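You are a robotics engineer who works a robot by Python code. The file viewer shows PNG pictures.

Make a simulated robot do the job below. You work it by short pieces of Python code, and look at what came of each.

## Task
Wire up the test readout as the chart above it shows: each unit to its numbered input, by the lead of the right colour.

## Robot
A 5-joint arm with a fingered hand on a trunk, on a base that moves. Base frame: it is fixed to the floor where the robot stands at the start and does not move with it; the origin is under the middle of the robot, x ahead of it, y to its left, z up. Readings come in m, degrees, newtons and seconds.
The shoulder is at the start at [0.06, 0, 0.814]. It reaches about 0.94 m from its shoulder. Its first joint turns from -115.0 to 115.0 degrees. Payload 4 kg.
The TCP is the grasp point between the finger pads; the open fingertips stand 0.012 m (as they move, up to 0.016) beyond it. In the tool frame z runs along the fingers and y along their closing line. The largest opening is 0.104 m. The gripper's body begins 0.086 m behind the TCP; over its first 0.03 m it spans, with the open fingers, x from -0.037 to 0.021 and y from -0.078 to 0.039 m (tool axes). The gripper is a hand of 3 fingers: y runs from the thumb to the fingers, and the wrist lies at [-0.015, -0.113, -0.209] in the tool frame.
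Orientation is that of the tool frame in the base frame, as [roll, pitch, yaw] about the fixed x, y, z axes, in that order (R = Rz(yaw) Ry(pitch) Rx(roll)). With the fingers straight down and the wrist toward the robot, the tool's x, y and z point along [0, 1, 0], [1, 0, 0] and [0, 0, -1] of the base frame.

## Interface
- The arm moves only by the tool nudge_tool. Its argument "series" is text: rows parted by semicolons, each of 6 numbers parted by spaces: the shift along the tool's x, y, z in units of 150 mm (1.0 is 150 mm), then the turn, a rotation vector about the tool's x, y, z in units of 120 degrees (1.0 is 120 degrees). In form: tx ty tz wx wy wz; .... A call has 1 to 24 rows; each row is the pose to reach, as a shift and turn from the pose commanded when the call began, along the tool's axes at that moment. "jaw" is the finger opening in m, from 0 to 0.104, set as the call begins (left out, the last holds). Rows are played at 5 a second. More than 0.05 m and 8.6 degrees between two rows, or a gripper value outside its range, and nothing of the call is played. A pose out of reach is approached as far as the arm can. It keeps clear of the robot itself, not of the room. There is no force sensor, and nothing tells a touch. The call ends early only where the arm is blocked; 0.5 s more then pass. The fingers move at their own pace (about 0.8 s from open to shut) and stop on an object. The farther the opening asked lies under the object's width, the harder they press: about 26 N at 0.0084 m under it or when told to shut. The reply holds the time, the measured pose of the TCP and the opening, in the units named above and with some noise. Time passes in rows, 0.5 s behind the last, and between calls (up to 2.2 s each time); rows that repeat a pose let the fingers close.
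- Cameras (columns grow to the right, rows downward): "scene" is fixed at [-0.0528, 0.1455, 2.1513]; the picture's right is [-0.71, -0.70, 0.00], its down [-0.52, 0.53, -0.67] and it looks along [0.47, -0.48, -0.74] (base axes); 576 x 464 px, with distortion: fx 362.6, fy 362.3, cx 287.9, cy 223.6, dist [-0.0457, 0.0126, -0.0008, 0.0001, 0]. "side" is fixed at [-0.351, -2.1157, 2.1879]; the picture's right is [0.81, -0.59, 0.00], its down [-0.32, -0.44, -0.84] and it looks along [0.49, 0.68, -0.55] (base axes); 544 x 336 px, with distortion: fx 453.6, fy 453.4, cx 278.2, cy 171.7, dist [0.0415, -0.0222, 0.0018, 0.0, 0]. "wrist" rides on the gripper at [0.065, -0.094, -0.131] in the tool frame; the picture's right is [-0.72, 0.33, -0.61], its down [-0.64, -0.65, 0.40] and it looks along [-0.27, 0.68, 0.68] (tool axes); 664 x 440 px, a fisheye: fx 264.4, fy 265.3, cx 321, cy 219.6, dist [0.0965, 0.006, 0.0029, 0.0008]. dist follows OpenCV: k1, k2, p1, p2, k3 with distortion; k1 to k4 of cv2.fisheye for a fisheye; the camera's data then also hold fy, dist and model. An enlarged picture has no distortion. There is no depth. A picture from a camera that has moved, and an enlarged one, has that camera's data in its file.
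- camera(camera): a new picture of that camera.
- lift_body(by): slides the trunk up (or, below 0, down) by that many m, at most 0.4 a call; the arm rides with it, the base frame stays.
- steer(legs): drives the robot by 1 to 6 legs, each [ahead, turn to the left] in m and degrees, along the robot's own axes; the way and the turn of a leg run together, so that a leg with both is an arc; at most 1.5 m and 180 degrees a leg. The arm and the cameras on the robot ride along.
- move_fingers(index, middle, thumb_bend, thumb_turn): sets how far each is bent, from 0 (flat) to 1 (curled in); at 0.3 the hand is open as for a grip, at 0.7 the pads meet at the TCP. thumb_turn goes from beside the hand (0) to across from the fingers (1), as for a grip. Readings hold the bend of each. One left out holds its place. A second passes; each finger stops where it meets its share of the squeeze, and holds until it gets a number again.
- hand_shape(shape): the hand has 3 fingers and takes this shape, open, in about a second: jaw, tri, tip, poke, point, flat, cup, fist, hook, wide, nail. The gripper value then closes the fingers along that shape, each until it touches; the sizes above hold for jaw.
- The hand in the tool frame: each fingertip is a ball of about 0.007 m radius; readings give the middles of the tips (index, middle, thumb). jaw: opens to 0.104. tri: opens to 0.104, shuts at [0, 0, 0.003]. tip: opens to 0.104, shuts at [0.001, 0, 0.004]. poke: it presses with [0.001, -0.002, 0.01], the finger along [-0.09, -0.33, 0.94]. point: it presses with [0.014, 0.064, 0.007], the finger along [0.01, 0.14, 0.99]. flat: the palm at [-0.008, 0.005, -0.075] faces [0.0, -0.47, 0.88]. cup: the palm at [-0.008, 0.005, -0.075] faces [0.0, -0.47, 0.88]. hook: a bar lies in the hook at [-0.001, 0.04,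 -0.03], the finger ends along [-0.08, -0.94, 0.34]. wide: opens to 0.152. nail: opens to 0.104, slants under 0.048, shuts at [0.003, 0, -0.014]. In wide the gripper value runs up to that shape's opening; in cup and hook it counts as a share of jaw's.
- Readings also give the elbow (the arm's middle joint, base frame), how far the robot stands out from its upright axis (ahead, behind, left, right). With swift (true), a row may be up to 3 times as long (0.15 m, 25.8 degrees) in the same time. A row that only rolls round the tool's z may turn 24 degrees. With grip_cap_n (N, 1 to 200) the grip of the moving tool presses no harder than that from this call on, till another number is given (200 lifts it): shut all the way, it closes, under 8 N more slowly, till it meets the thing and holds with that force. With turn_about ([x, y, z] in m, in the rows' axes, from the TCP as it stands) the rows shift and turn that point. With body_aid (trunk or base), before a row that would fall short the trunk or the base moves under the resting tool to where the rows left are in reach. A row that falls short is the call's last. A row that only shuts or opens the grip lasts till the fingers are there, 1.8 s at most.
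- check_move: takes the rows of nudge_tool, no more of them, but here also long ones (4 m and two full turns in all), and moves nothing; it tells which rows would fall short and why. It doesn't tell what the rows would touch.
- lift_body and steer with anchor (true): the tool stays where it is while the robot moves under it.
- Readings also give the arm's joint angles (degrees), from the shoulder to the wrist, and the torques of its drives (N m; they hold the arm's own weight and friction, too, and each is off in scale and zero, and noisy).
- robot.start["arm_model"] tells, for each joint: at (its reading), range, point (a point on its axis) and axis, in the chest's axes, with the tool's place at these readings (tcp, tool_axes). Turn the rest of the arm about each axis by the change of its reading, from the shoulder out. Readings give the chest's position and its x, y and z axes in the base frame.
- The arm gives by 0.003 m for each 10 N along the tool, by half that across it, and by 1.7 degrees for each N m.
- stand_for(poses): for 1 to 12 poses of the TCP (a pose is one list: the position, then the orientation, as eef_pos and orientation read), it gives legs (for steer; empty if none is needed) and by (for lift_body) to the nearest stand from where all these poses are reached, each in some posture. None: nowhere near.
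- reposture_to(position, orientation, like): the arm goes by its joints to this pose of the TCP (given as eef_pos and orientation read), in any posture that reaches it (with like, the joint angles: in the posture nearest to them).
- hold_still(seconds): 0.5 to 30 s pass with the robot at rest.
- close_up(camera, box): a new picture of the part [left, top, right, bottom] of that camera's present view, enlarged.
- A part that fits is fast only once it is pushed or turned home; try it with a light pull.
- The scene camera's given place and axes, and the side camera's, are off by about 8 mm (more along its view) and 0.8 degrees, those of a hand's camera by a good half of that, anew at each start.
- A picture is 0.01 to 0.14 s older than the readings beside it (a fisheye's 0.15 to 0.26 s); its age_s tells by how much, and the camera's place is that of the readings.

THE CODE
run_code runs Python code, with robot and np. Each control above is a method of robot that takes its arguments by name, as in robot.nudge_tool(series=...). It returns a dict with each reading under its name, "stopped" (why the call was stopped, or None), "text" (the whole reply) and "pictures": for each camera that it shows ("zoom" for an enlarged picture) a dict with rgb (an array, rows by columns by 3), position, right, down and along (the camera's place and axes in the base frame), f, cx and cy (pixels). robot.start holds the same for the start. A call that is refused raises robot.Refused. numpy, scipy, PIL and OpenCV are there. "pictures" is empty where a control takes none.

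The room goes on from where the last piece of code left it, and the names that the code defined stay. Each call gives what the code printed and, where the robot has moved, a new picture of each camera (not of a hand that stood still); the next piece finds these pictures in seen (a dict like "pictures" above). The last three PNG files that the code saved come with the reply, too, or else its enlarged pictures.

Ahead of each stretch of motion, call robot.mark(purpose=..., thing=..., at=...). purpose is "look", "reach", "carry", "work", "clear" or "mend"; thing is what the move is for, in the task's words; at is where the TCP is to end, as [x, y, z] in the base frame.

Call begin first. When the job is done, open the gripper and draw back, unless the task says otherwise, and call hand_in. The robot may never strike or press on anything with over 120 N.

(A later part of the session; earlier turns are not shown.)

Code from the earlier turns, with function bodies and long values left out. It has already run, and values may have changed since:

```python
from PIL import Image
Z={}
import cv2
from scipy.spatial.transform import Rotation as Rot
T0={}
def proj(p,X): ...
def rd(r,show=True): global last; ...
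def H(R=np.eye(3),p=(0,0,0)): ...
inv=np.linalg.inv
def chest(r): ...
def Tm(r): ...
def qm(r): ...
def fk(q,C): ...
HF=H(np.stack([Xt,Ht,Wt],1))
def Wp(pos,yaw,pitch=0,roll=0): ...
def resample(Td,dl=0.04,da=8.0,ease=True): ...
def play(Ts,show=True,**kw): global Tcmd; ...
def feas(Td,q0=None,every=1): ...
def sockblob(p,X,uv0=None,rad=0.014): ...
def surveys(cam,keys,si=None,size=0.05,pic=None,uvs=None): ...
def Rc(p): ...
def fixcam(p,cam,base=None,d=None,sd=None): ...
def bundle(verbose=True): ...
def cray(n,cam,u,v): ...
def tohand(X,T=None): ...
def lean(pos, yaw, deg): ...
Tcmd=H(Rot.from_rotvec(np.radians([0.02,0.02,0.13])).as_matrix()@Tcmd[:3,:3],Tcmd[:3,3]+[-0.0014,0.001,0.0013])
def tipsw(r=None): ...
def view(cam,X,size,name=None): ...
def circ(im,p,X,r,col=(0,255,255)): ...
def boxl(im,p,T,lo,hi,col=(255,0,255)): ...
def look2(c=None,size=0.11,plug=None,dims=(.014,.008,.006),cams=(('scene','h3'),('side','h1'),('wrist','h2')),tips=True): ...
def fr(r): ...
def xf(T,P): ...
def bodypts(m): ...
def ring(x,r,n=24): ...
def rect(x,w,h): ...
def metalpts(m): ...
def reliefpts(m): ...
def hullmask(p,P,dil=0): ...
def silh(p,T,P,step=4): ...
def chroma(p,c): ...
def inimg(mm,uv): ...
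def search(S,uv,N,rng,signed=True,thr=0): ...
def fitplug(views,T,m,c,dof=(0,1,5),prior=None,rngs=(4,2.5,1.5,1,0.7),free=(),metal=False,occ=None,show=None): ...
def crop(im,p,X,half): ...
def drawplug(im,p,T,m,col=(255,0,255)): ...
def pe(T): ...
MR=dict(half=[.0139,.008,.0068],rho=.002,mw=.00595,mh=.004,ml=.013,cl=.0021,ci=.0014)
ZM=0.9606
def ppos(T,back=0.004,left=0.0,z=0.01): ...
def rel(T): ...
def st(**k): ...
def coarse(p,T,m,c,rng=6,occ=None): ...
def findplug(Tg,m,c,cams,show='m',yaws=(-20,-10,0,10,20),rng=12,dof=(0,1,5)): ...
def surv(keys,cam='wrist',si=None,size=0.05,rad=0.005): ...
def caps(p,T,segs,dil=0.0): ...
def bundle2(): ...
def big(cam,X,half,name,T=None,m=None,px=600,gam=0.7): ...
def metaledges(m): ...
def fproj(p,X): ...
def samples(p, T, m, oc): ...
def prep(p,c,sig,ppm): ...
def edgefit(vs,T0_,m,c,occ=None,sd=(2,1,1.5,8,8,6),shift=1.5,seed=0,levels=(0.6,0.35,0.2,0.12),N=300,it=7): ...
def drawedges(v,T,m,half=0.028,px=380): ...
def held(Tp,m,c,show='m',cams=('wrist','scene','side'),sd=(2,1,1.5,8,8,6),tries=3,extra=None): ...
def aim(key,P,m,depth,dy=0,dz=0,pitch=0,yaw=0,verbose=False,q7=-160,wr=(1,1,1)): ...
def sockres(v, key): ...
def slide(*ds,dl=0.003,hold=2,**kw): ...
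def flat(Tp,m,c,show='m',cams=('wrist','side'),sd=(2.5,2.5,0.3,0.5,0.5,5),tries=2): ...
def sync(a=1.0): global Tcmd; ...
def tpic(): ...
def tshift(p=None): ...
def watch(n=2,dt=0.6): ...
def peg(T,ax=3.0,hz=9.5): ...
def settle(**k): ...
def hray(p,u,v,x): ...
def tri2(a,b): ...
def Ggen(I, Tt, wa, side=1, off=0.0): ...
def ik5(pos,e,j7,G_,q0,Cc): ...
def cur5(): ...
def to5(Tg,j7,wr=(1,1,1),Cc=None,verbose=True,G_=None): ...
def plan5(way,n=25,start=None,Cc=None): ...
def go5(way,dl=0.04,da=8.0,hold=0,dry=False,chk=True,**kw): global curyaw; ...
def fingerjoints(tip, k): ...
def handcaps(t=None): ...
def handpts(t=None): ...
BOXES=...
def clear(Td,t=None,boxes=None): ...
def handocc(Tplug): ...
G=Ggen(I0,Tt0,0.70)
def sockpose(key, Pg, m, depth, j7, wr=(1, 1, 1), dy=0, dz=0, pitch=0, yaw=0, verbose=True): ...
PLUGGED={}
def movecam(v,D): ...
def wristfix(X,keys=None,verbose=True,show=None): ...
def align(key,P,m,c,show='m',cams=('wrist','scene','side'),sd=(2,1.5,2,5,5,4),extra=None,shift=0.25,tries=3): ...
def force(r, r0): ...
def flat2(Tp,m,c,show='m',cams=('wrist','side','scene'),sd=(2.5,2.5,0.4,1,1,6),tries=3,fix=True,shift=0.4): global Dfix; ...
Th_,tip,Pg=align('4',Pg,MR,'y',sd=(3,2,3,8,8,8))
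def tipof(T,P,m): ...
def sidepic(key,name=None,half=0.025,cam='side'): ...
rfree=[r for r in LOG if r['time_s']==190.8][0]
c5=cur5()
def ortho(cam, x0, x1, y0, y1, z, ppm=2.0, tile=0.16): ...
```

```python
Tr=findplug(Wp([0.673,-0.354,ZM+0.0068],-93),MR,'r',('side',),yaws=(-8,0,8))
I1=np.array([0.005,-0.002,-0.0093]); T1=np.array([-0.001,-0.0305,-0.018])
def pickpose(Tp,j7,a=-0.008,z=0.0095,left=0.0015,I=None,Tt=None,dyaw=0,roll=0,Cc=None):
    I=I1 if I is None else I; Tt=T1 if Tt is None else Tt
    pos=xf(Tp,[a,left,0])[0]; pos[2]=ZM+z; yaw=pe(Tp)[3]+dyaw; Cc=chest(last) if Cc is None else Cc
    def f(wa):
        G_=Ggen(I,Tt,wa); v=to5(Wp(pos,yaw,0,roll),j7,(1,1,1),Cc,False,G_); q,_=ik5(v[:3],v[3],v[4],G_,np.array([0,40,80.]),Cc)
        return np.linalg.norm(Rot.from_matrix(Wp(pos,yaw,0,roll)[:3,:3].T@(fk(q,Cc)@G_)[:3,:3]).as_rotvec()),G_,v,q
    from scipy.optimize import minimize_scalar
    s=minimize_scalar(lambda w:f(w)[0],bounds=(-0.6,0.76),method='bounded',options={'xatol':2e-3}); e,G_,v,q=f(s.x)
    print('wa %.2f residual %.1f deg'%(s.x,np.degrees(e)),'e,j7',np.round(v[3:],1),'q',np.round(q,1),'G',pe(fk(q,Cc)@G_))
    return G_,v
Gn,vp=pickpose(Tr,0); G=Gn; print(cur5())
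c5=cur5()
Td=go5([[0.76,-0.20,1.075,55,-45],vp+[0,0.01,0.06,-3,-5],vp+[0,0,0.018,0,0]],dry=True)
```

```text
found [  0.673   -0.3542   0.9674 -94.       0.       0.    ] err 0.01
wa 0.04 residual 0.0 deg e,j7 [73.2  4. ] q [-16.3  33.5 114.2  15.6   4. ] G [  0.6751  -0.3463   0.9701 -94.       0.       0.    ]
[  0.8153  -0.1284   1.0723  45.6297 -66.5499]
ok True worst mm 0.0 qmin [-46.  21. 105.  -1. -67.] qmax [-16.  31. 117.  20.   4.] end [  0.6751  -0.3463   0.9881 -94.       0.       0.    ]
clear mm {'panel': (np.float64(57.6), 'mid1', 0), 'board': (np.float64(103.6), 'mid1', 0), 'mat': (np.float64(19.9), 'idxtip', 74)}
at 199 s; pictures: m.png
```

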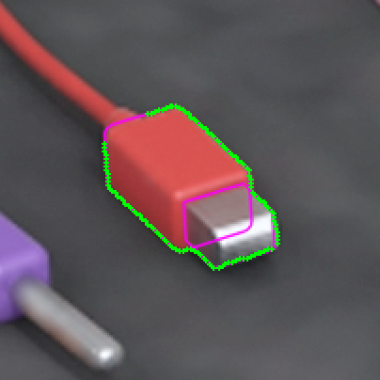

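```python
robot.mark(purpose="reach",thing="red lead's right plug",at=[float(x) for x in vp[:3]])
go5([[0.76,-0.20,1.075,55,-45],vp+[0,0.01,0.06,-3,-5],vp+[0,0,0.018,0,0]],hold=3,grip_cap_n=12); fr(last)
Tr=flat2(Tr,MR,'r')
```

```text
clear mm {'panel': (np.float64(57.6), 'mid1', 0), 'board': (np.float64(103.6), 'mid1', 0), 'mat': (np.float64(19.9), 'idxtip', 74)}
t 202.4 meas-cmd mm [ 1.8  1.  -1.7] deg [ 0.13 -0.09 -0.22] q [-16.5  31.1 114.5  17.5   4.4] tau [ -0.61 -15.02  -5.52  -0.42   0.02] chest z 1.2139
202.4 [0.76, 1.0, 0.42, 0.99] 0.0293 [[4.7, -1.5, -8.5], [-9.6, 29.1, -51.1], [-0.3, -41.2, -27.7]] None
no sockets seen
plug [  0.6749  -0.3536   0.967  -94.2     -0.1      0.5   ] score 226/597 [array([-0.9,  0.6]), array([0.2, 0.9])] []
 tips in plug frame [[-8.1, 17.2, 18.7], [-11.6, -26.5, 25.9]] above mat [25.2 32. ] true-cmd [ 1.8  1.1 -1.7]
at 202 s; pictures: scene, wrist, side, m.png
```

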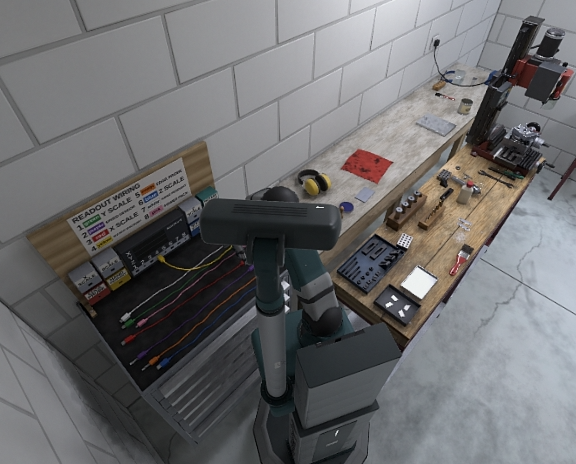

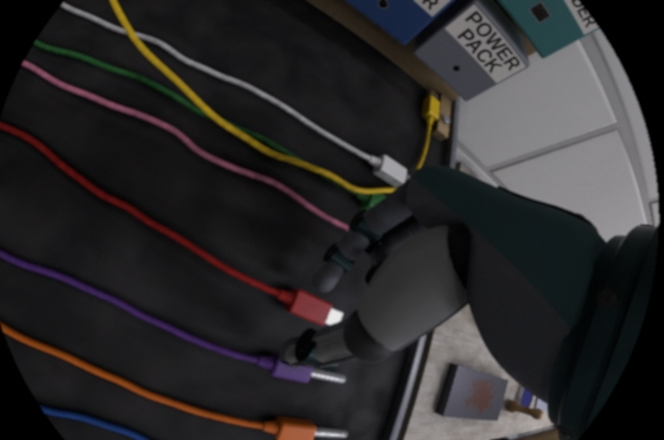

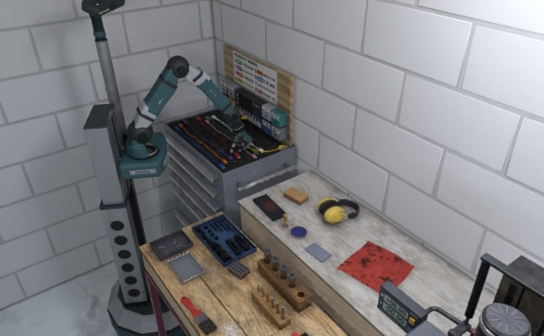

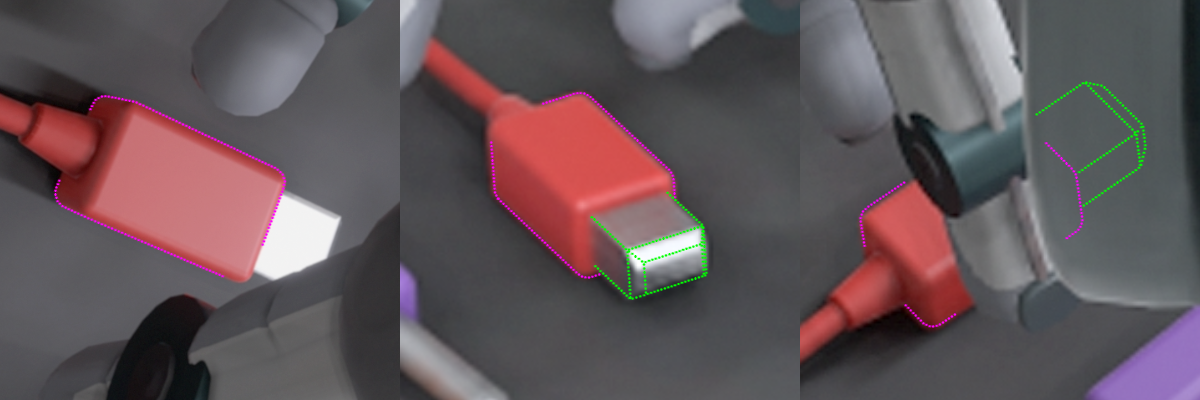

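```python
def descend(T,a=-7,l=15.8,z=9.0,dz=None):
    tw=xf(Dfix,tipsw()); r_=xf(inv(T),tw)[0]*1000; d=T[:3,:3]@np.array([a-r_[0],l-r_[1],0])/1000
    zc=xf(Tcmd,np.array(last['fingertips']))[0,2]; zm=tw[0,2]; dz=(ZM+z/1000-(zc+zm)/2) if dz is None else dz
    ax=T[:3,0]*(d@T[:3,0]); la=d-ax; out=la if la@T[:3,1]>0 else 0*la
    return slide(ax+out+[0,0,dz*0.5],[0,0,dz*0.4],la-out+[0,0,dz*0.1],dl=0.006,hold=0)
descend(Tr); print(rel(Tr))
st(thumb_bend=0.64); rd(robot.hold_still(seconds=0.5),False); fr(last)
Tr2=flat2(Tr@H(p=[0,0.002,0]),MR,'r',sd=(2,2.5,1,4,4,6),cams=('wrist','side'))
```

```text
t 203.7 meas-cmd mm [ 0.4 -0.5 -1.1] deg [ 0.03 -0.07 -0.22] q [-16.4  33.3 114.6  15.2   4.3] tau [ -0.36 -15.44  -4.97  -0.37   0.06] chest z 1.2139
[[-5.4, 14.4, 8.7], [13.1, 28.5, 58.0], [-8.9, -29.3, 15.5]]
204.8 [0.75, 1.0, 0.57, 1.0] 0.0115 [[4.6, -0.2, -5.3], [-9.6, 29.1, -51.1], [-1.6, -24.0, -14.5]] None
    [ -0.24 -14.44  -5.06  -0.46   0.09]
205.3 [0.75, 1.0, 0.57, 1.0] 0.0114 [[4.6, -0.2, -5.3], [-9.6, 29.1, -51.1], [-1.6, -24.0, -14.5]] None
no sockets seen
plug [  0.6786  -0.3542   0.9669 -91.6     -0.2     -0.4   ] score 124/257 [array([-0.2,  0.2])] []
 tips in plug frame [[-6.2, 12.5, 0.6], [-6.3, -13.7, 2.2]] above mat [6.8 8.6] true-cmd [-0.1  1.1 -0.3]
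at 205 s; pictures: scene, wrist, side, m.png
```

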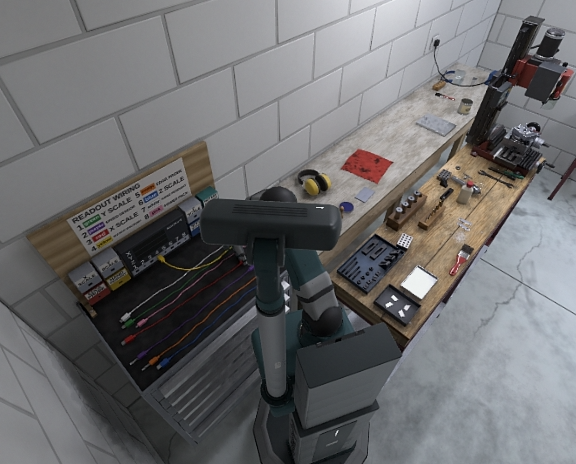

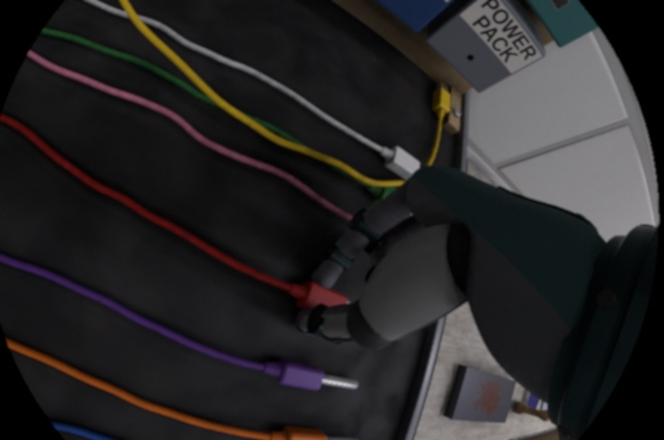

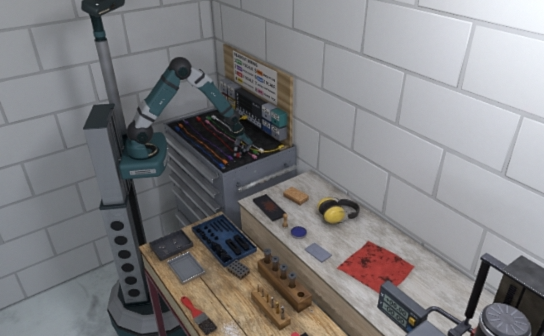

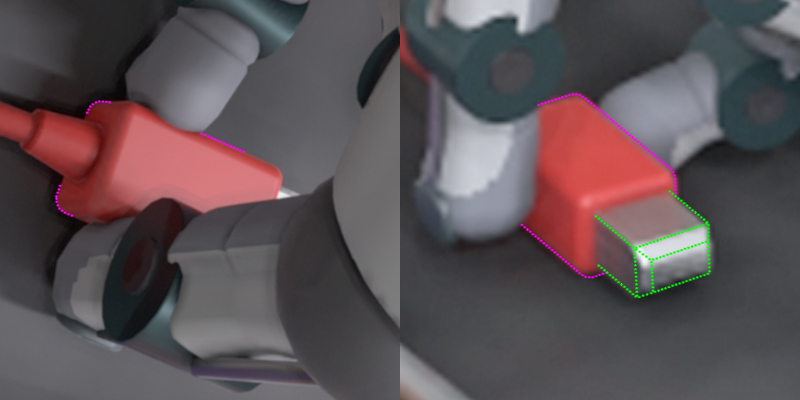

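```python
def regrasp(Tp,D=None):
    # G becomes the plug's own axes at the pinch point
    global G,Pg
    D=np.eye(4) if D is None else D; Thand=D@Tm(last); t=xf(Thand,np.array(last['fingertips'])); a=xf(inv(Tp),t[[0,2]]).mean(0)
    Gw=Tp@H(p=[a[0],0,a[2]]); G=inv(Thand)@Gw; Pg=inv(Gw)@Tp
    print('w in plug frame',np.round((inv(G)@HF)[:3,2],3),'pinch a,u',np.round(a[[0,2]]*1000,1))
regrasp(Tr2)
def pose5(v,Cc=None):
    Cc=chest(last) if Cc is None else Cc; q,e=ik5(np.array(v[:3]),v[3],v[4],G,qm(last),Cc); return fk(q,Cc)
for e in(36,42):
  for j7 in(-65,-55,-45,-35):
    v=[0.870,-0.07,0.99,e,j7]; T=pose5(v); Tp=T@G@Pg; M=xf(Tp,metalpts(MR))-v[:3]; top=M[M[:,2].argmax()]
    P_,R_,N_=handpts(); W=xf(T@HF,P_)-v[:3]; i=(W[:,0]+R_).argmax()
    print(e,j7,'ypr',pe(Tp)[3:],'top of tip',np.round(top*1000,1),'front of hand',N_[i],np.round(W[i]*1000+[R_[i]*1000,0,0],1))
# height of the readout's lower edge
for y in(-0.03,-0.07,-0.2):
    q=big('side',np.array([0.892,y,1.013]),0.02,'tmp',px=400); im=q['rgb'].copy()
    for z in(1.008,1.013,1.018):
        uv=proj(q,np.array([[0.892,y-0.02,z],[0.892,y+0.02,z]])); cv2.line(im,tuple(uv[0].astype(int)),tuple(uv[1].astype(int)),(255,0,0),1)
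    Z['e%d'%(-y*100)]=im
Image.fromarray(np.hstack([(255*(Z[k]/255.)**0.6).astype(np.uint8) for k in('e3','e7','e20')])).save('m.png')
```

```text
w in plug frame [ 0.047  0.292 -0.955] pinch a,u [-6.2  1.4]
36 -65 ypr [  3.2 -49.9  -2.9] top of tip [20.5 -3.4 26.2] front of hand mid1 [11.2 42.5 26.3]
36 -55 ypr [-11.5 -46.6   8.1] top of tip [21.9 -0.  25.3] front of hand mid1 [17.1 38.1 31.3]
36 -45 ypr [-24.3 -41.6  17.1] top of tip [22.7 -5.9 23.8] front of hand mid1 [22.7 32.3 35.5]
36 -35 ypr [-35.1 -35.5  23.9] top of tip [20.9 -9.3 21.9] front of hand mid1 [27.8 25.4 38.6]
42 -65 ypr [  5.  -44.2  -5.4] top of tip [22.9 -2.4 24.2] front of hand mid1 [13.6 43.5 24.3]
42 -55 ypr [ -8.6 -41.4   3.9] top of tip [24.3  0.8 23. ] front of hand mid1 [20.1 39.2 29. ]
42 -45 ypr [-21.  -37.1  11.9] top of tip [22.9 -3.1 21.7] front of hand mid1 [26.1 33.5 32.8]
42 -35 ypr [-31.9 -31.8  18.2] top of tip [23.  -8.6 20. ] front of hand mid1 [31.4 26.7 35.6]
at 205 s; pictures: tmp.png, m.png
```

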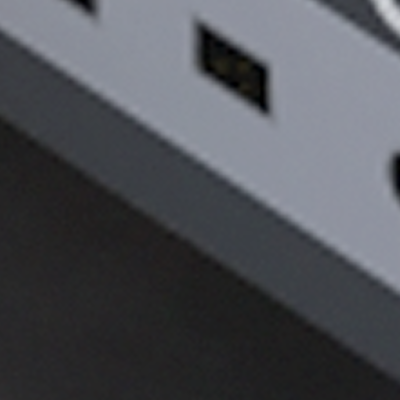

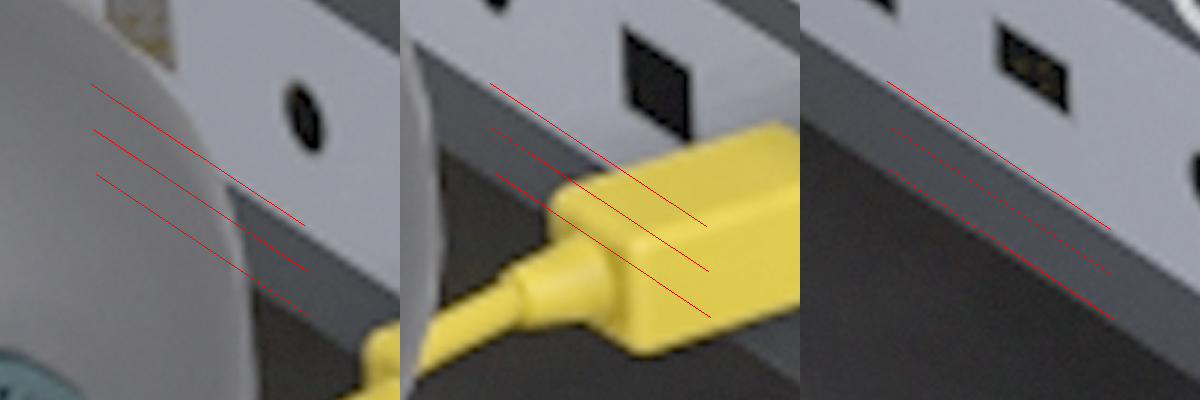

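```python
BOXES['panel']=([0.892,-0.435,1.0075],[0.96,0.18,1.162])
robot.mark(purpose="carry",thing="red lead's plug to input 3",at=[0.868,-0.082,1.031])
c5=cur5()
go5([c5+[0.002,0.003,0.025,0,0],[0.72,-0.29,1.04,62,-25],[0.77,-0.17,1.06,50,-50],[0.81,-0.075,1.03,43,-62],[0.858,-0.068,0.985,42,-63]],hold=3,dl=0.035,chk=False); fr(last)
Tp=flat2(Tcmd@G@Pg,MR,'r',sd=(2,2,2,6,12,6))
```

```text
clear mm {'panel': (np.float64(19.4), 'mid1', 124), 'board': (np.float64(65.4), 'mid1', 124), 'mat': (np.float64(0.1), 'idxtip', 0)}
t 209.4 meas-cmd mm [ 1.2 -0.1 -1.8] deg [-0.05  0.    0.2 ] q [-48.9  47.2  94.5  -9.7 -63.2] tau [ -0.64 -20.41  -5.84  -0.83   0.11] chest z 1.2139
209.4 [0.75, 1.0, 0.66, 1.0] 0.0108 [[5.2, -1.2, -4.3], [-9.6, 29.1, -51.1], [-2.9, -23.8, -12.1]] None
wristfix [-0.92  0.73  1.02  0.02 -0.12  0.11] {'Y': [0.0, -0.0]}
plug [  0.8661  -0.068    0.9853   8.5    -34.3     -5.9   ] score 86/264 [array([0.2, 0.2])] []
 tips in plug frame [[-6.2, 13.4, 1.3], [-6.5, -11.9, 2.5]] above mat [21.1 24.1] true-cmd [ 0.3  0.6 -0.8]
at 209 s; pictures: scene, wrist, side, m.png
```

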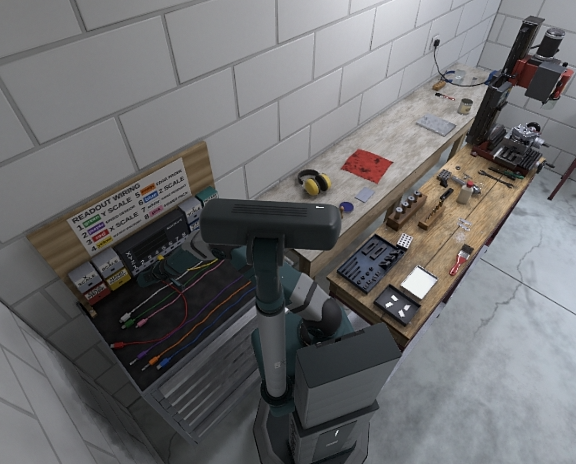

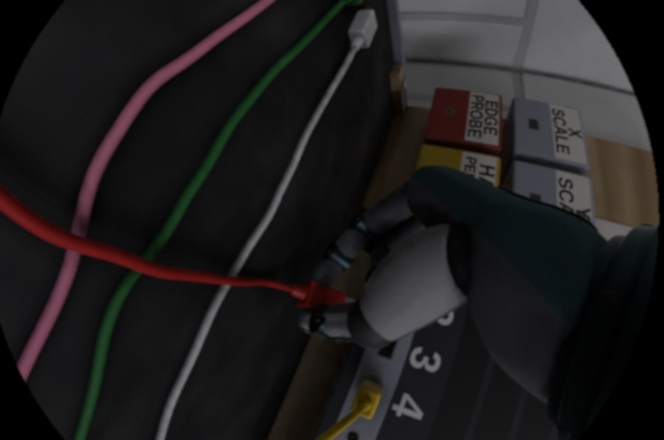

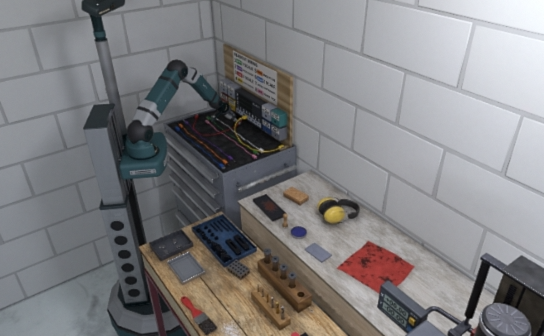

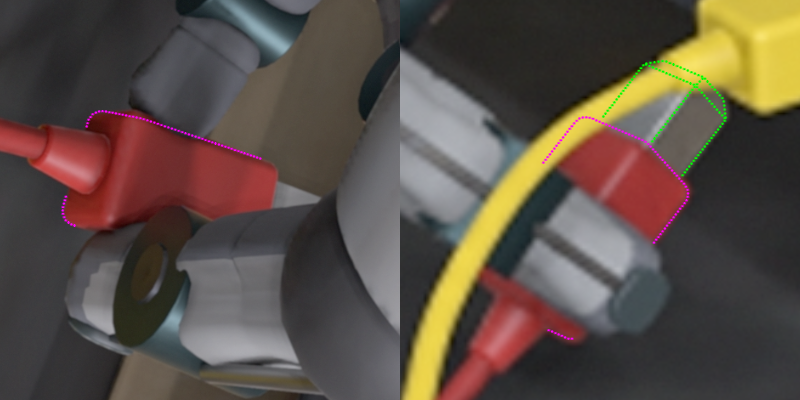

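```python
def leanG(wa,D=None):
    # turn G about the pinch line to the lean the plug will have when it lies level
    global G
    w=(inv(G)@HF)[:3,2]; a0=np.arctan2(w[0],-w[2]); a1=np.arcsin(wa/np.hypot(w[0],w[2])); G=G@H(Rot.from_rotvec([0,a1-a0,0]).as_matrix()); print('w in G',np.round((inv(G)@HF)[:3,2],3))
leanG(0.75)
v=to5(Wp([0.856,-0.072,ZM+0.0088],0),-60,wr=(3,3,0.5)); print(v, clear([pose5(v)]))
go5([v],dl=0.008,da=4,hold=2,chk=False); fr(last)
Tp=flat2(Tcmd@G@Pg,MR,'r',sd=(2,2,2,6,10,6))
```

```text
w in G [ 0.75   0.292 -0.594]
q [-48.6  48.6  98.5 -20.7 -62.3] res r,p,y [-0.  -0.  -0.5] mm [-0.  0. -0.]
[  0.856   -0.072    0.9694  36.406  -62.3395] {'panel': (np.float64(24.9), 'mid1', 0), 'board': (np.float64(69.2), 'mid1', 0), 'mat': (np.float64(-0.1), 'idxtip', 0)}
clear mm {'panel': (np.float64(19.4), 'mid1', 0), 'board': (np.float64(65.4), 'mid1', 0), 'mat': (np.float64(-0.1), 'idxtip', 24)}
t 210.3 meas-cmd mm [2.3 0.  1.1] deg [ 0.21  0.31 -0.15] q [-48.7  48.7  98.  -20.2 -62.1] tau [ -0.55 -17.27  -3.77  -0.08   0.19] chest z 1.214
210.3 [0.75, 1.0, 0.59, 1.0] 0.0096 [[5.2, -1.2, -4.3], [-9.6, 29.1, -51.1], [-2.8, -22.4, -11.6]] None
wristfix [-2.12  0.18 -0.17 -0.32 -0.13  0.06] {'5': [-0.0, 0.0], 'Y': [-0.0, -0.1]}
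plug [  0.8658  -0.0727   0.9712  -0.7    -13.1     -2.2   ] score 115/239 [array([0.1, 0.1])] []
 tips in plug frame [[-9.1, 12.9, -0.3], [-7.4, -10.9, 0.6]] above mat [ 7.8 10. ] true-cmd [0.1 0.2 0.9]
at 210 s; pictures: scene, wrist, side, m.png
```

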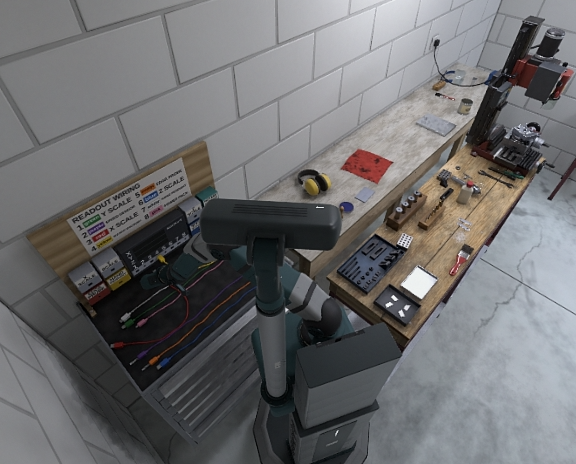

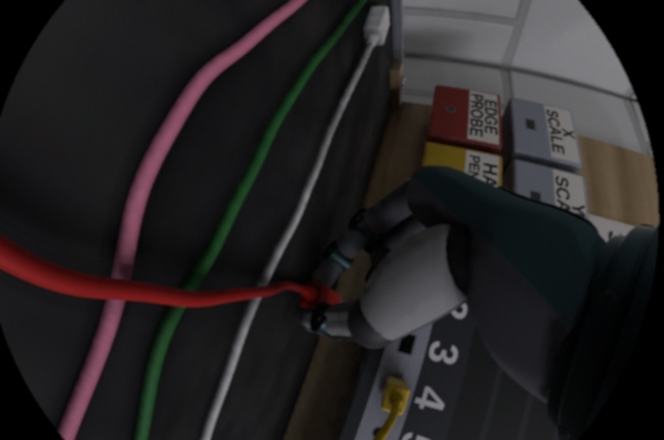

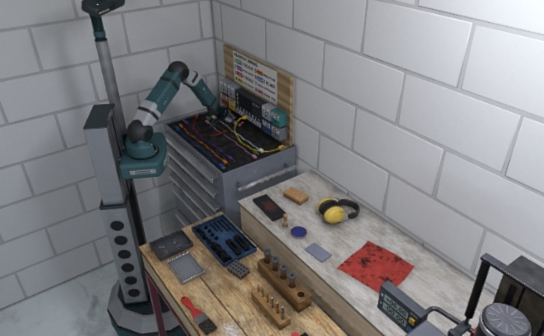

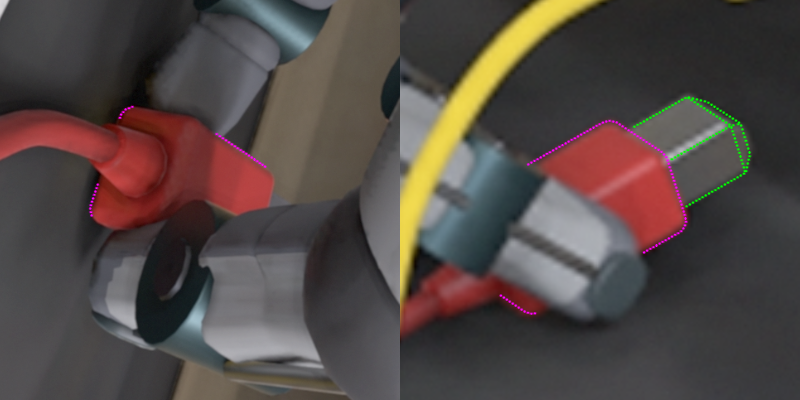

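```python
regrasp(Tp,Dfix)
v,T=sockpose('3',Pg,MR,-0.005,-60); c5=cur5()
go5([c5+[-0.007,-0.002,0.02,4,0],v],hold=3,dl=0.025,chk=False); fr(last)
Tp,tip,Pg=align('3',Pg,MR,'r',sd=(2,1.5,2,6,8,5)); print(np.round(xf(inv(Pg)@inv(G),np.array(last['fingertips']))*1000,1))
```

```text
w in plug frame [ 0.593  0.321 -0.738] pinch a,u [-8.2  0.1]
q [-48.   41.5  92.5   3.9 -58.5] res r,p,y [-3.9 -1.4 -3.7] mm [-0.  0. -0.]
clear mm {'panel': (np.float64(20.8), 'mid1', 49), 'board': (np.float64(66.8), 'mid1', 49), 'mat': (np.float64(-0.1), 'idxtip', 0)}
t 211.8 meas-cmd mm [ 0.4  0.6 -2.1] deg [ 0.21 -0.22  0.06] q [-48.2  41.7  92.5   3.5 -58.3] tau [ -0.38 -19.16  -6.88  -0.74   0.05] chest z 1.2139
211.8 [0.75, 1.0, 0.59, 1.0] 0.0092 [[5.2, -1.2, -4.3], [-9.6, 29.1, -51.1], [-2.8, -22.4, -11.6]] None
wristfix [-1.83 -1.27 -0.21  0.12 -0.06 -0.14] {'5': [0.2, -0.0], '6': [-0.2, 0.0], 'HAND': [-0.1, 0.0], 'Y': [0.0, -0.0]}
tip-socket mm [-5.8  1.6  1.7] ypr [-2.9 -8.2 -5.7] score 82/225 in G [ 0.009   0.0019  0.0009  0.4    -6.4    -2.2   ] others [(82, [-5.8, 1.6, 1.7], [-2.9, -8.2, -5.7]), (81, [-5.8, 1.6, 1.7], [-2.9, -8.2, -5.7])]
[[ -9.8  11.    0.1]
 [-18.8  17.7  56.7]
 [ -8.2 -12.8   0. ]]
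at 212 s; pictures: scene, wrist, side, m.png
```

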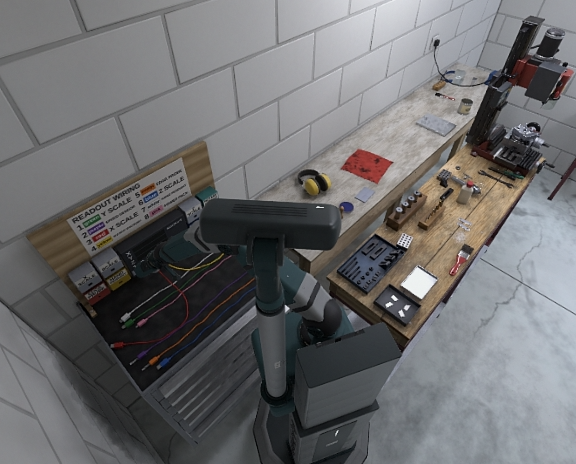

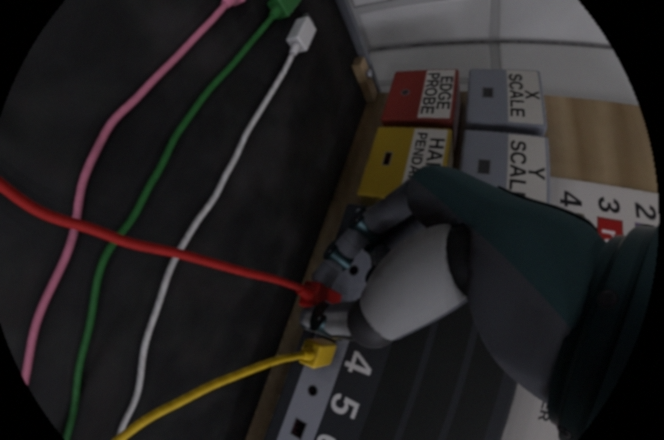

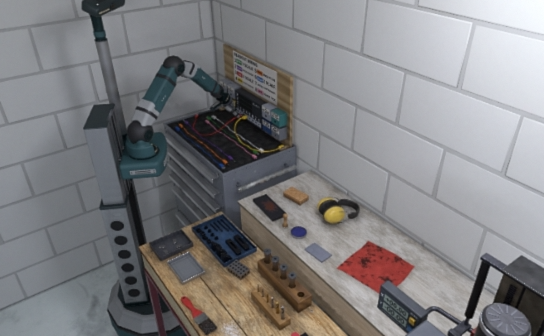

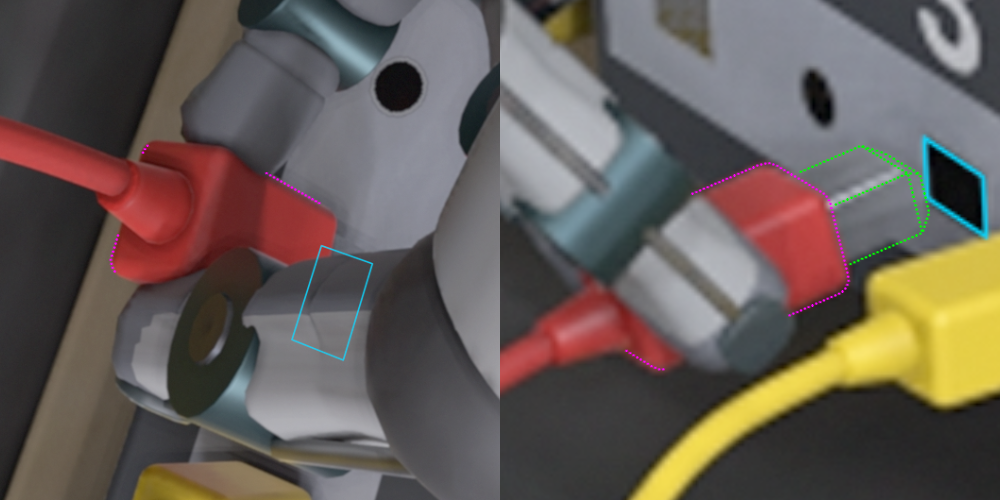

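```python
st(index=0.775)
Tp,tip,Pg=align('3',Pg@Wp([-0.001,-0.001,0.001],5,0,3),MR,'r',sd=(2,2,2,6,6,6)); print(np.round(xf(inv(Pg)@inv(G),np.array(last['fingertips']))*1000,1))
v,T=sockpose('3',Pg,MR,0.013,-60); print(v,clear([T]))
```

```text
212.7 [0.75, 1.0, 0.59, 1.0] 0.0095 [[3.8, -0.2, -4.1], [-9.6, 29.1, -51.1], [0.1, -23.1, -11.5]] None
    [ -0.35 -19.32  -6.68  -0.69   0.07]
wristfix [-1.96 -0.59 -0.66  0.1  -0.03 -0.17] {'5': [0.2, -0.0], '6': [-0.2, 0.0], 'HAND': [0.0, 0.0], 'Y': [-0.0, -0.0]}
tip-socket mm [-7.2 -1.8  1. ] ypr [-10.7  -9.4   1.2] score 90/228 in G [ 0.0082  0.0014  0.0001 -7.4    -7.2     4.5   ] others [(90, [-7.2, -1.8, 1.0], [-10.6, -9.4, 1.2]), (90, [-7.2, -1.8, 1.0], [-10.6, -9.4, 1.2])]
[[ -9.2  11.1   0.8]
 [-19.6  21.4  55.8]
 [ -8.2 -13.3   0.5]]
q [-47.7  46.6  79.8  20.8 -65.1] res r,p,y [-7.2 -2.6 -4.9] mm [-0.  0. -0.]
[  0.8702  -0.081    1.0297  57.1706 -65.0978] {'panel': (np.float64(3.6), 'mid1', 0), 'board': (np.float64(49.6), 'mid1', 0), 'mat': (np.float64(60.1), 'idxtip', 0)}
at 213 s; pictures: scene, wrist, side, m.png
```

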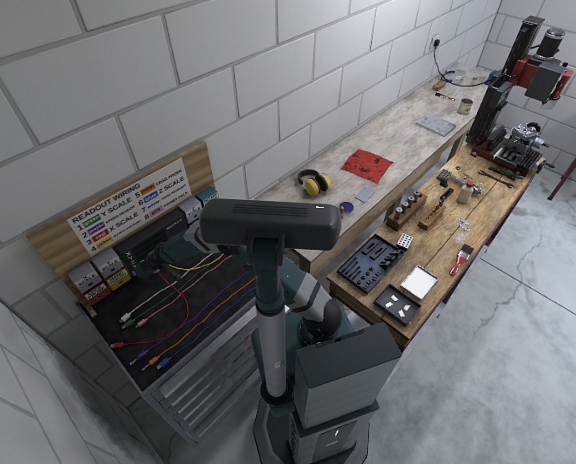

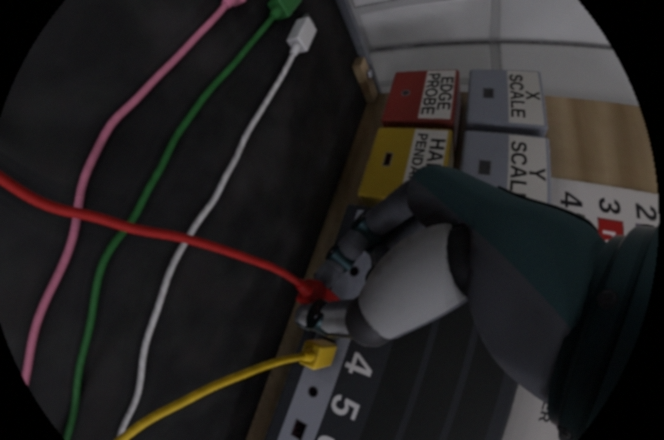

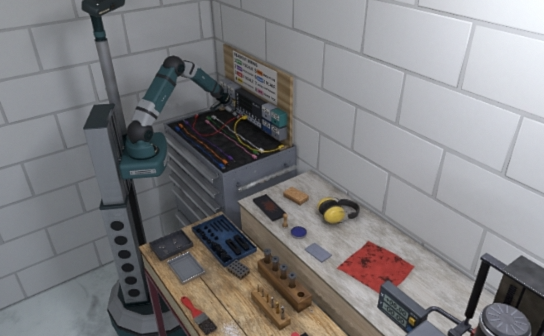

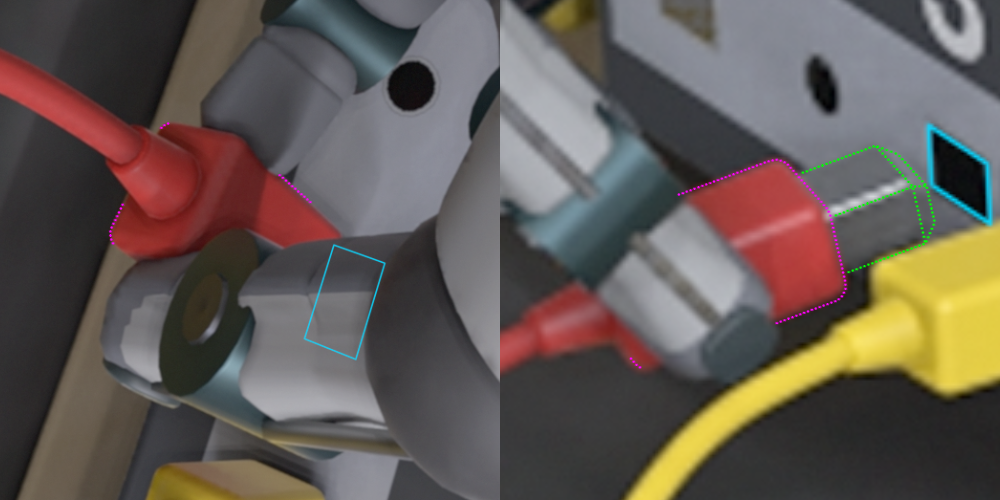

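```python
st(thumb_bend=0.585)
c5=cur5(); go5([c5+[0,0.0015,0.001,4,0]],hold=0,chk=False,grip_cap_n=200); fr(last)
st(index=0.773)
Tp,tip,Pg=align('3',Pg@Wp([-0.001,-0.001,0.001],5,0,3),MR,'r',sd=(2,2,2,6,6,6)); print(np.round(xf(inv(Pg)@inv(G),np.array(last['fingertips']))*1000,1))
v,T=sockpose('3',Pg,MR,0.013,-60); print(v,clear([T]))
```

```text
213.6 [0.76, 1.0, 0.58, 1.0] 0.0108 [[5.5, -1.7, -8.7], [-9.6, 29.1, -51.1], [-1.9, -25.2, -13.9]] None
    [ -0.38 -19.41  -6.72  -0.71   0.09]
clear mm {'panel': (np.float64(19.3), 'mid1', 24), 'board': (np.float64(65.3), 'mid1', 24), 'mat': (np.float64(62.1), 'thumbtip', 0)}
t 214.5 meas-cmd mm [-0.1  0.9 -0.9] deg [0.11 0.01 0.07] q [-48.3  42.7  88.6  10.5 -58.3] tau [ -0.02 -19.37  -6.99  -0.57   0.07] chest z 1.2139
214.5 [0.76, 1.0, 0.58, 1.0] 0.0097 [[4.6, 0.5, -8.9], [-9.6, 29.1, -51.1], [-2.2, -23.5, -13.2]] None
215.4 [0.76, 1.0, 0.69, 0.99] 0.0103 [[4.5, -1.0, -7.6], [-9.6, 29.1, -51.1], [2.1, -25.9, -14.0]] None
    [ -0.42 -19.81  -6.74  -0.65   0.11]
wristfix [-1.36 -0.08 -0.62 -0.04  0.06 -0.1 ] {'5': [-0.1, -0.1], '6': [0.1, 0.1], 'HAND': [0.1, -0.1], 'Y': [-0.0, 0.0]}
tip-socket mm [-9.4 -3.4  0.3] ypr [-11.8  -6.    0.1] score 79/230 in G [ 0.0062 -0.0021 -0.0009 -9.1    -7.3     5.8   ] others [(79, [-9.4, -3.4, 0.3], [-11.9, -6.0, 0.1]), (79, [-9.4, -3.4, 0.3], [-11.8, -5.9, 0.1])]
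[[-10.   12.8   3.4]
 [-18.5  25.7  55.9]
 [ -8.9 -12.9   1.5]]
q [-48.   47.3  78.3  22.4 -66.8] res r,p,y [-7.2 -2.6 -4.7] mm [-0.  0. -0.]
[  0.8722  -0.0776   1.0299  58.0143 -66.7961] {'panel': (np.float64(3.0), 'mid1', 0), 'board': (np.float64(49.0), 'mid1', 0), 'mat': (np.float64(61.6), 'idx2', 0)}
at 216 s; pictures: scene, wrist, side, m.png
```

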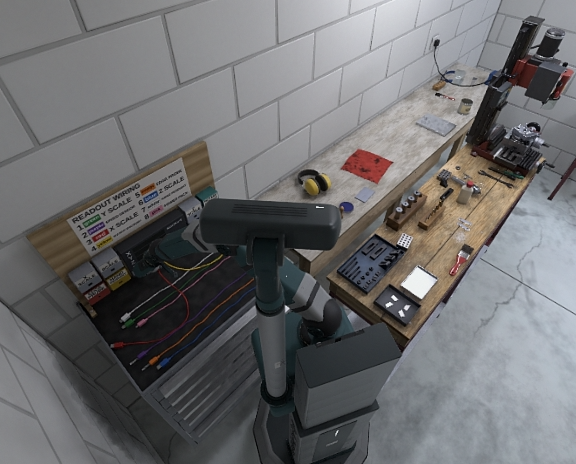

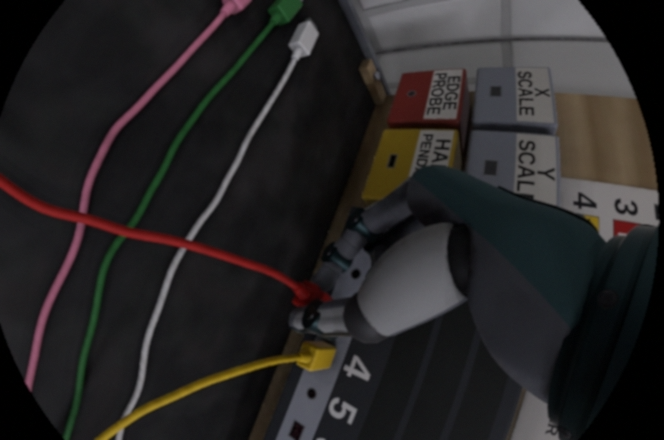

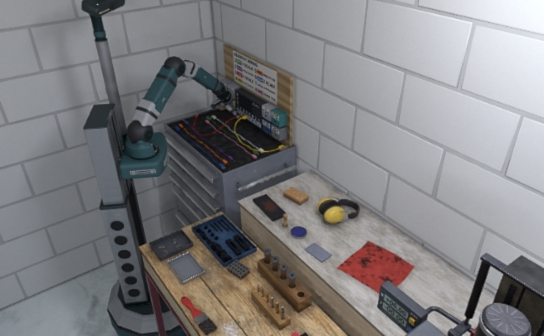

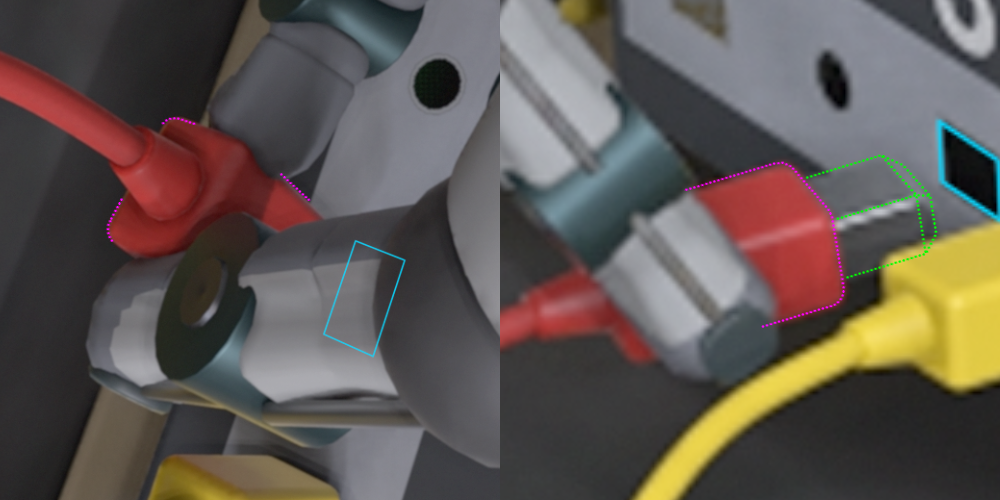

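```python
def enter(key,m,tip,j7,wr=(1.3,0.6,1),depth=0.003,push=0.010,frac=1.0,dry=False):
    global rfree
    off=tipof(Tcmd,Pg,m)-T0[key]-tip; c5=cur5()
    # keep the lean, choose the spin that shares the mismatch between roll and yaw
    def cost(x):
        a=np.radians(pe(pose5(np.r_[c5[:3],x])@G@Pg)[3:]); return [a[0]*wr[2],a[1]*wr[1],a[2]*wr[0],np.radians(x[0]-c5[3])*0.5]
    best=min(((np.sum(np.square(cost([c5[3]+de,c5[4]+dj]))),de,dj) for de in range(-6,9,2) for dj in range(-16,17,2)))
    v=c5.copy(); v[3]+=best[1]; v[4]+=best[2]
    for i in range(3): v[:3]+=T0[key]+off+[-0.002,0,0]-tipof(pose5(v),Pg,m)
    Pa=pose5(v)@G@Pg; ypr=pe(Pa)[3:]; L=np.linalg.norm(tipof(pose5(v),Pg,m)-v[:3])
    lat=L*np.sin(np.radians(ypr[0]))*frac; up=-L*np.sin(np.radians(ypr[1]))*frac
    print('cmd-true',np.round(off*1000,1),'e,j7',v[3:],'entry ypr',ypr,'shift mm %.1f %.1f'%(lat*1000,up*1000))
    if dry: return
    rfree=last; Ts=resample([Tcmd]+plan5([v],n=10)[0][1:],0.004,4,ease=False); T=Ts[-1]
    def seg(d,n):
        T=Ts[-1]; Ts.extend(H(p=np.array(d)*(i+1)/n)@T for i in range(n))
    seg([0.002+depth,0,0],2); seg([0.002,lat*0.7,up*0.7],2); seg([0.002,lat*0.3,up*0.3],1); seg([push-0.004,0,0],int(np.ceil((push-0.004)/0.003)))
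    play(Ts+[Ts[-1]]); fr(last); print('F',force(last,rfree))
def seat(key,m,c,depth,sd=(3,0.7,0.7,4,4,4),**k):
    Ts=Wp(T0[key]+[depth-m['half'][0]-m['ml'],0,0],0); T,tip,P=align(key,inv(Tm(last)@G)@Ts,m,c,sd=sd,**k)
    print(' tips in plug frame',np.round(xf(inv(P)@inv(G),np.array(last['fingertips']))*1000,1).tolist(),clear([Tm(last)])['panel']); return T,tip,P
robot.mark(purpose="work",thing="red plug into input 3",at=[0.87,-0.082,1.031])
enter('3',MR,tip,-60,push=0.008)
Tp,tip,P_=seat('3',MR,'r',0.008)
```

```text
cmd-true [ 1.5 -0.8  1.8] e,j7 [ 51.8962 -66.4893] entry ypr [-4.8 -8.4 -4.3] shift mm -2.8 4.9
t 218.1 meas-cmd mm [-2.5  0.2 -0.4] deg [-0.03  0.17 -0.31] q [-48.   44.5  85.1  12.5 -66.5] tau [  2.11 -21.53  -9.25  -1.88  -0.32] chest z 1.2143
218.1 [0.76, 1.0, 0.58, 1.0] 0.0103 [[4.5, -1.0, -7.6], [-9.6, 29.1, -51.1], [-1.6, -24.3, -16.1]] None
F [-6.9  2.1 -0.9]
wristfix [-2.02 -0.39  0.5  -0.1   0.   -0.11] {'5': [-0.1, -0.3], '6': [0.1, 0.2], 'HAND': [0.0, -0.0], 'Y': [-0.0, 0.0]}
tip-socket mm [ 5.5  0.1 -1.2] ypr [-1.6  7.6 -0.8] score 67/234 in G [ 0.0038  0.0005 -0.001  -2.8     7.7     9.5   ] others [(67, [5.5, 0.1, -1.2], [-1.6, 7.6, -0.8]), (66, [5.4, -0.6, -1.1], [-2.8, 7.4, -1.2])]
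 tips in plug frame [[-7.0, 11.2, 0.7], [-28.0, 28.4, 48.2], [-6.3, -14.0, 4.9]] (np.float64(7.6), 'mid1', 0)
at 218 s; pictures: scene, wrist, side, m.png
```

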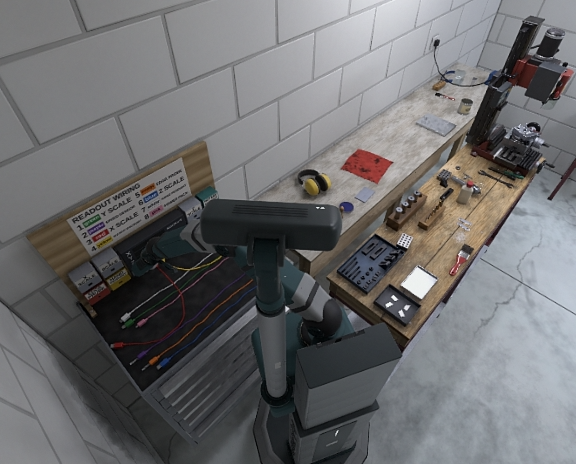

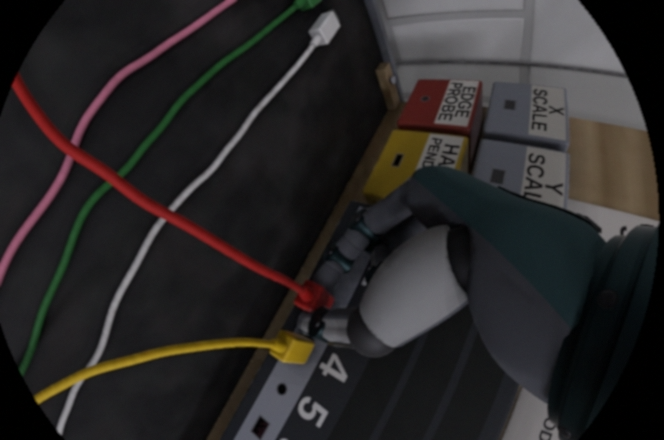

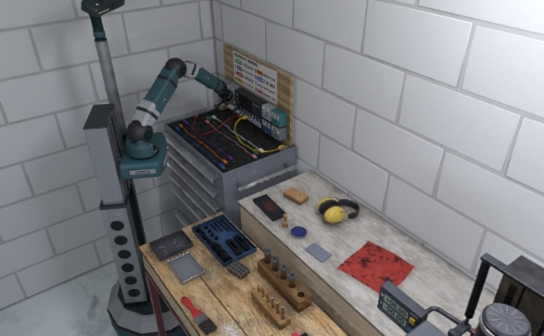

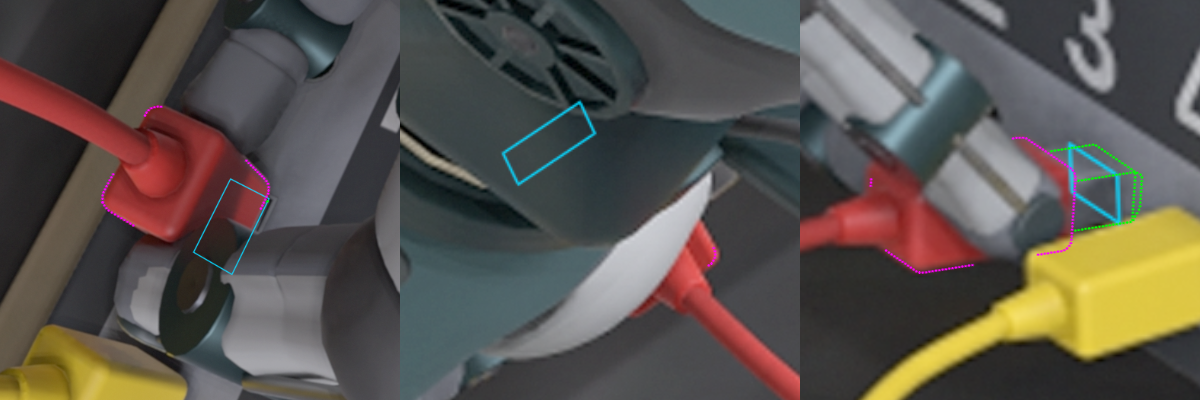

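```python
slide([0.001,0,-0.0042],[0.004,0,0],dl=0.002,hold=1); fr(last); print('F',force(last,rfree))
Tp,tip,P_=seat('3',MR,'r',0.009,cams=('wrist','side'))
```

```text
t 219.9 meas-cmd mm [-1.3 -1.2  1.6] deg [-0.29  0.1  -0.18] q [-47.8  45.4  83.9  12.8 -66.9] tau [  1.3  -18.44  -7.51  -1.11  -0.04] chest z 1.2143
219.9 [0.76, 1.0, 0.58, 0.99] 0.0116 [[5.7, -0.4, -8.2], [-9.6, 29.1, -51.1], [1.7, -26.7, -14.0]] None
F [-4.6  1.3  2.5]
wristfix [-2.09 -0.91 -1.28 -0.06  0.05 -0.26] {'5': [-0.1, -0.2], '6': [0.1, 0.2], 'HAND': [0.1, -0.0], 'Y': [-0.0, 0.0]}
tip-socket mm [ 8.2  0.8 -0.5] ypr [ 2.4 -1.8  1.4] score 73/236 in G [ 0.0002  0.0014 -0.0007 -0.5    -2.3    11.9   ] others [(73, [8.2, 0.8, -0.5], [2.4, -1.8, 1.4]), (73, [8.2, 0.8, -0.6], [2.4, -1.7, 1.3])]
 tips in plug frame [[-3.7, 11.4, 0.9], [-14.1, 31.1, 50.4], [-4.4, -15.8, 2.2]] (np.float64(1.5), 'mid1', 0)
at 220 s; pictures: scene, wrist, side, m.png
```

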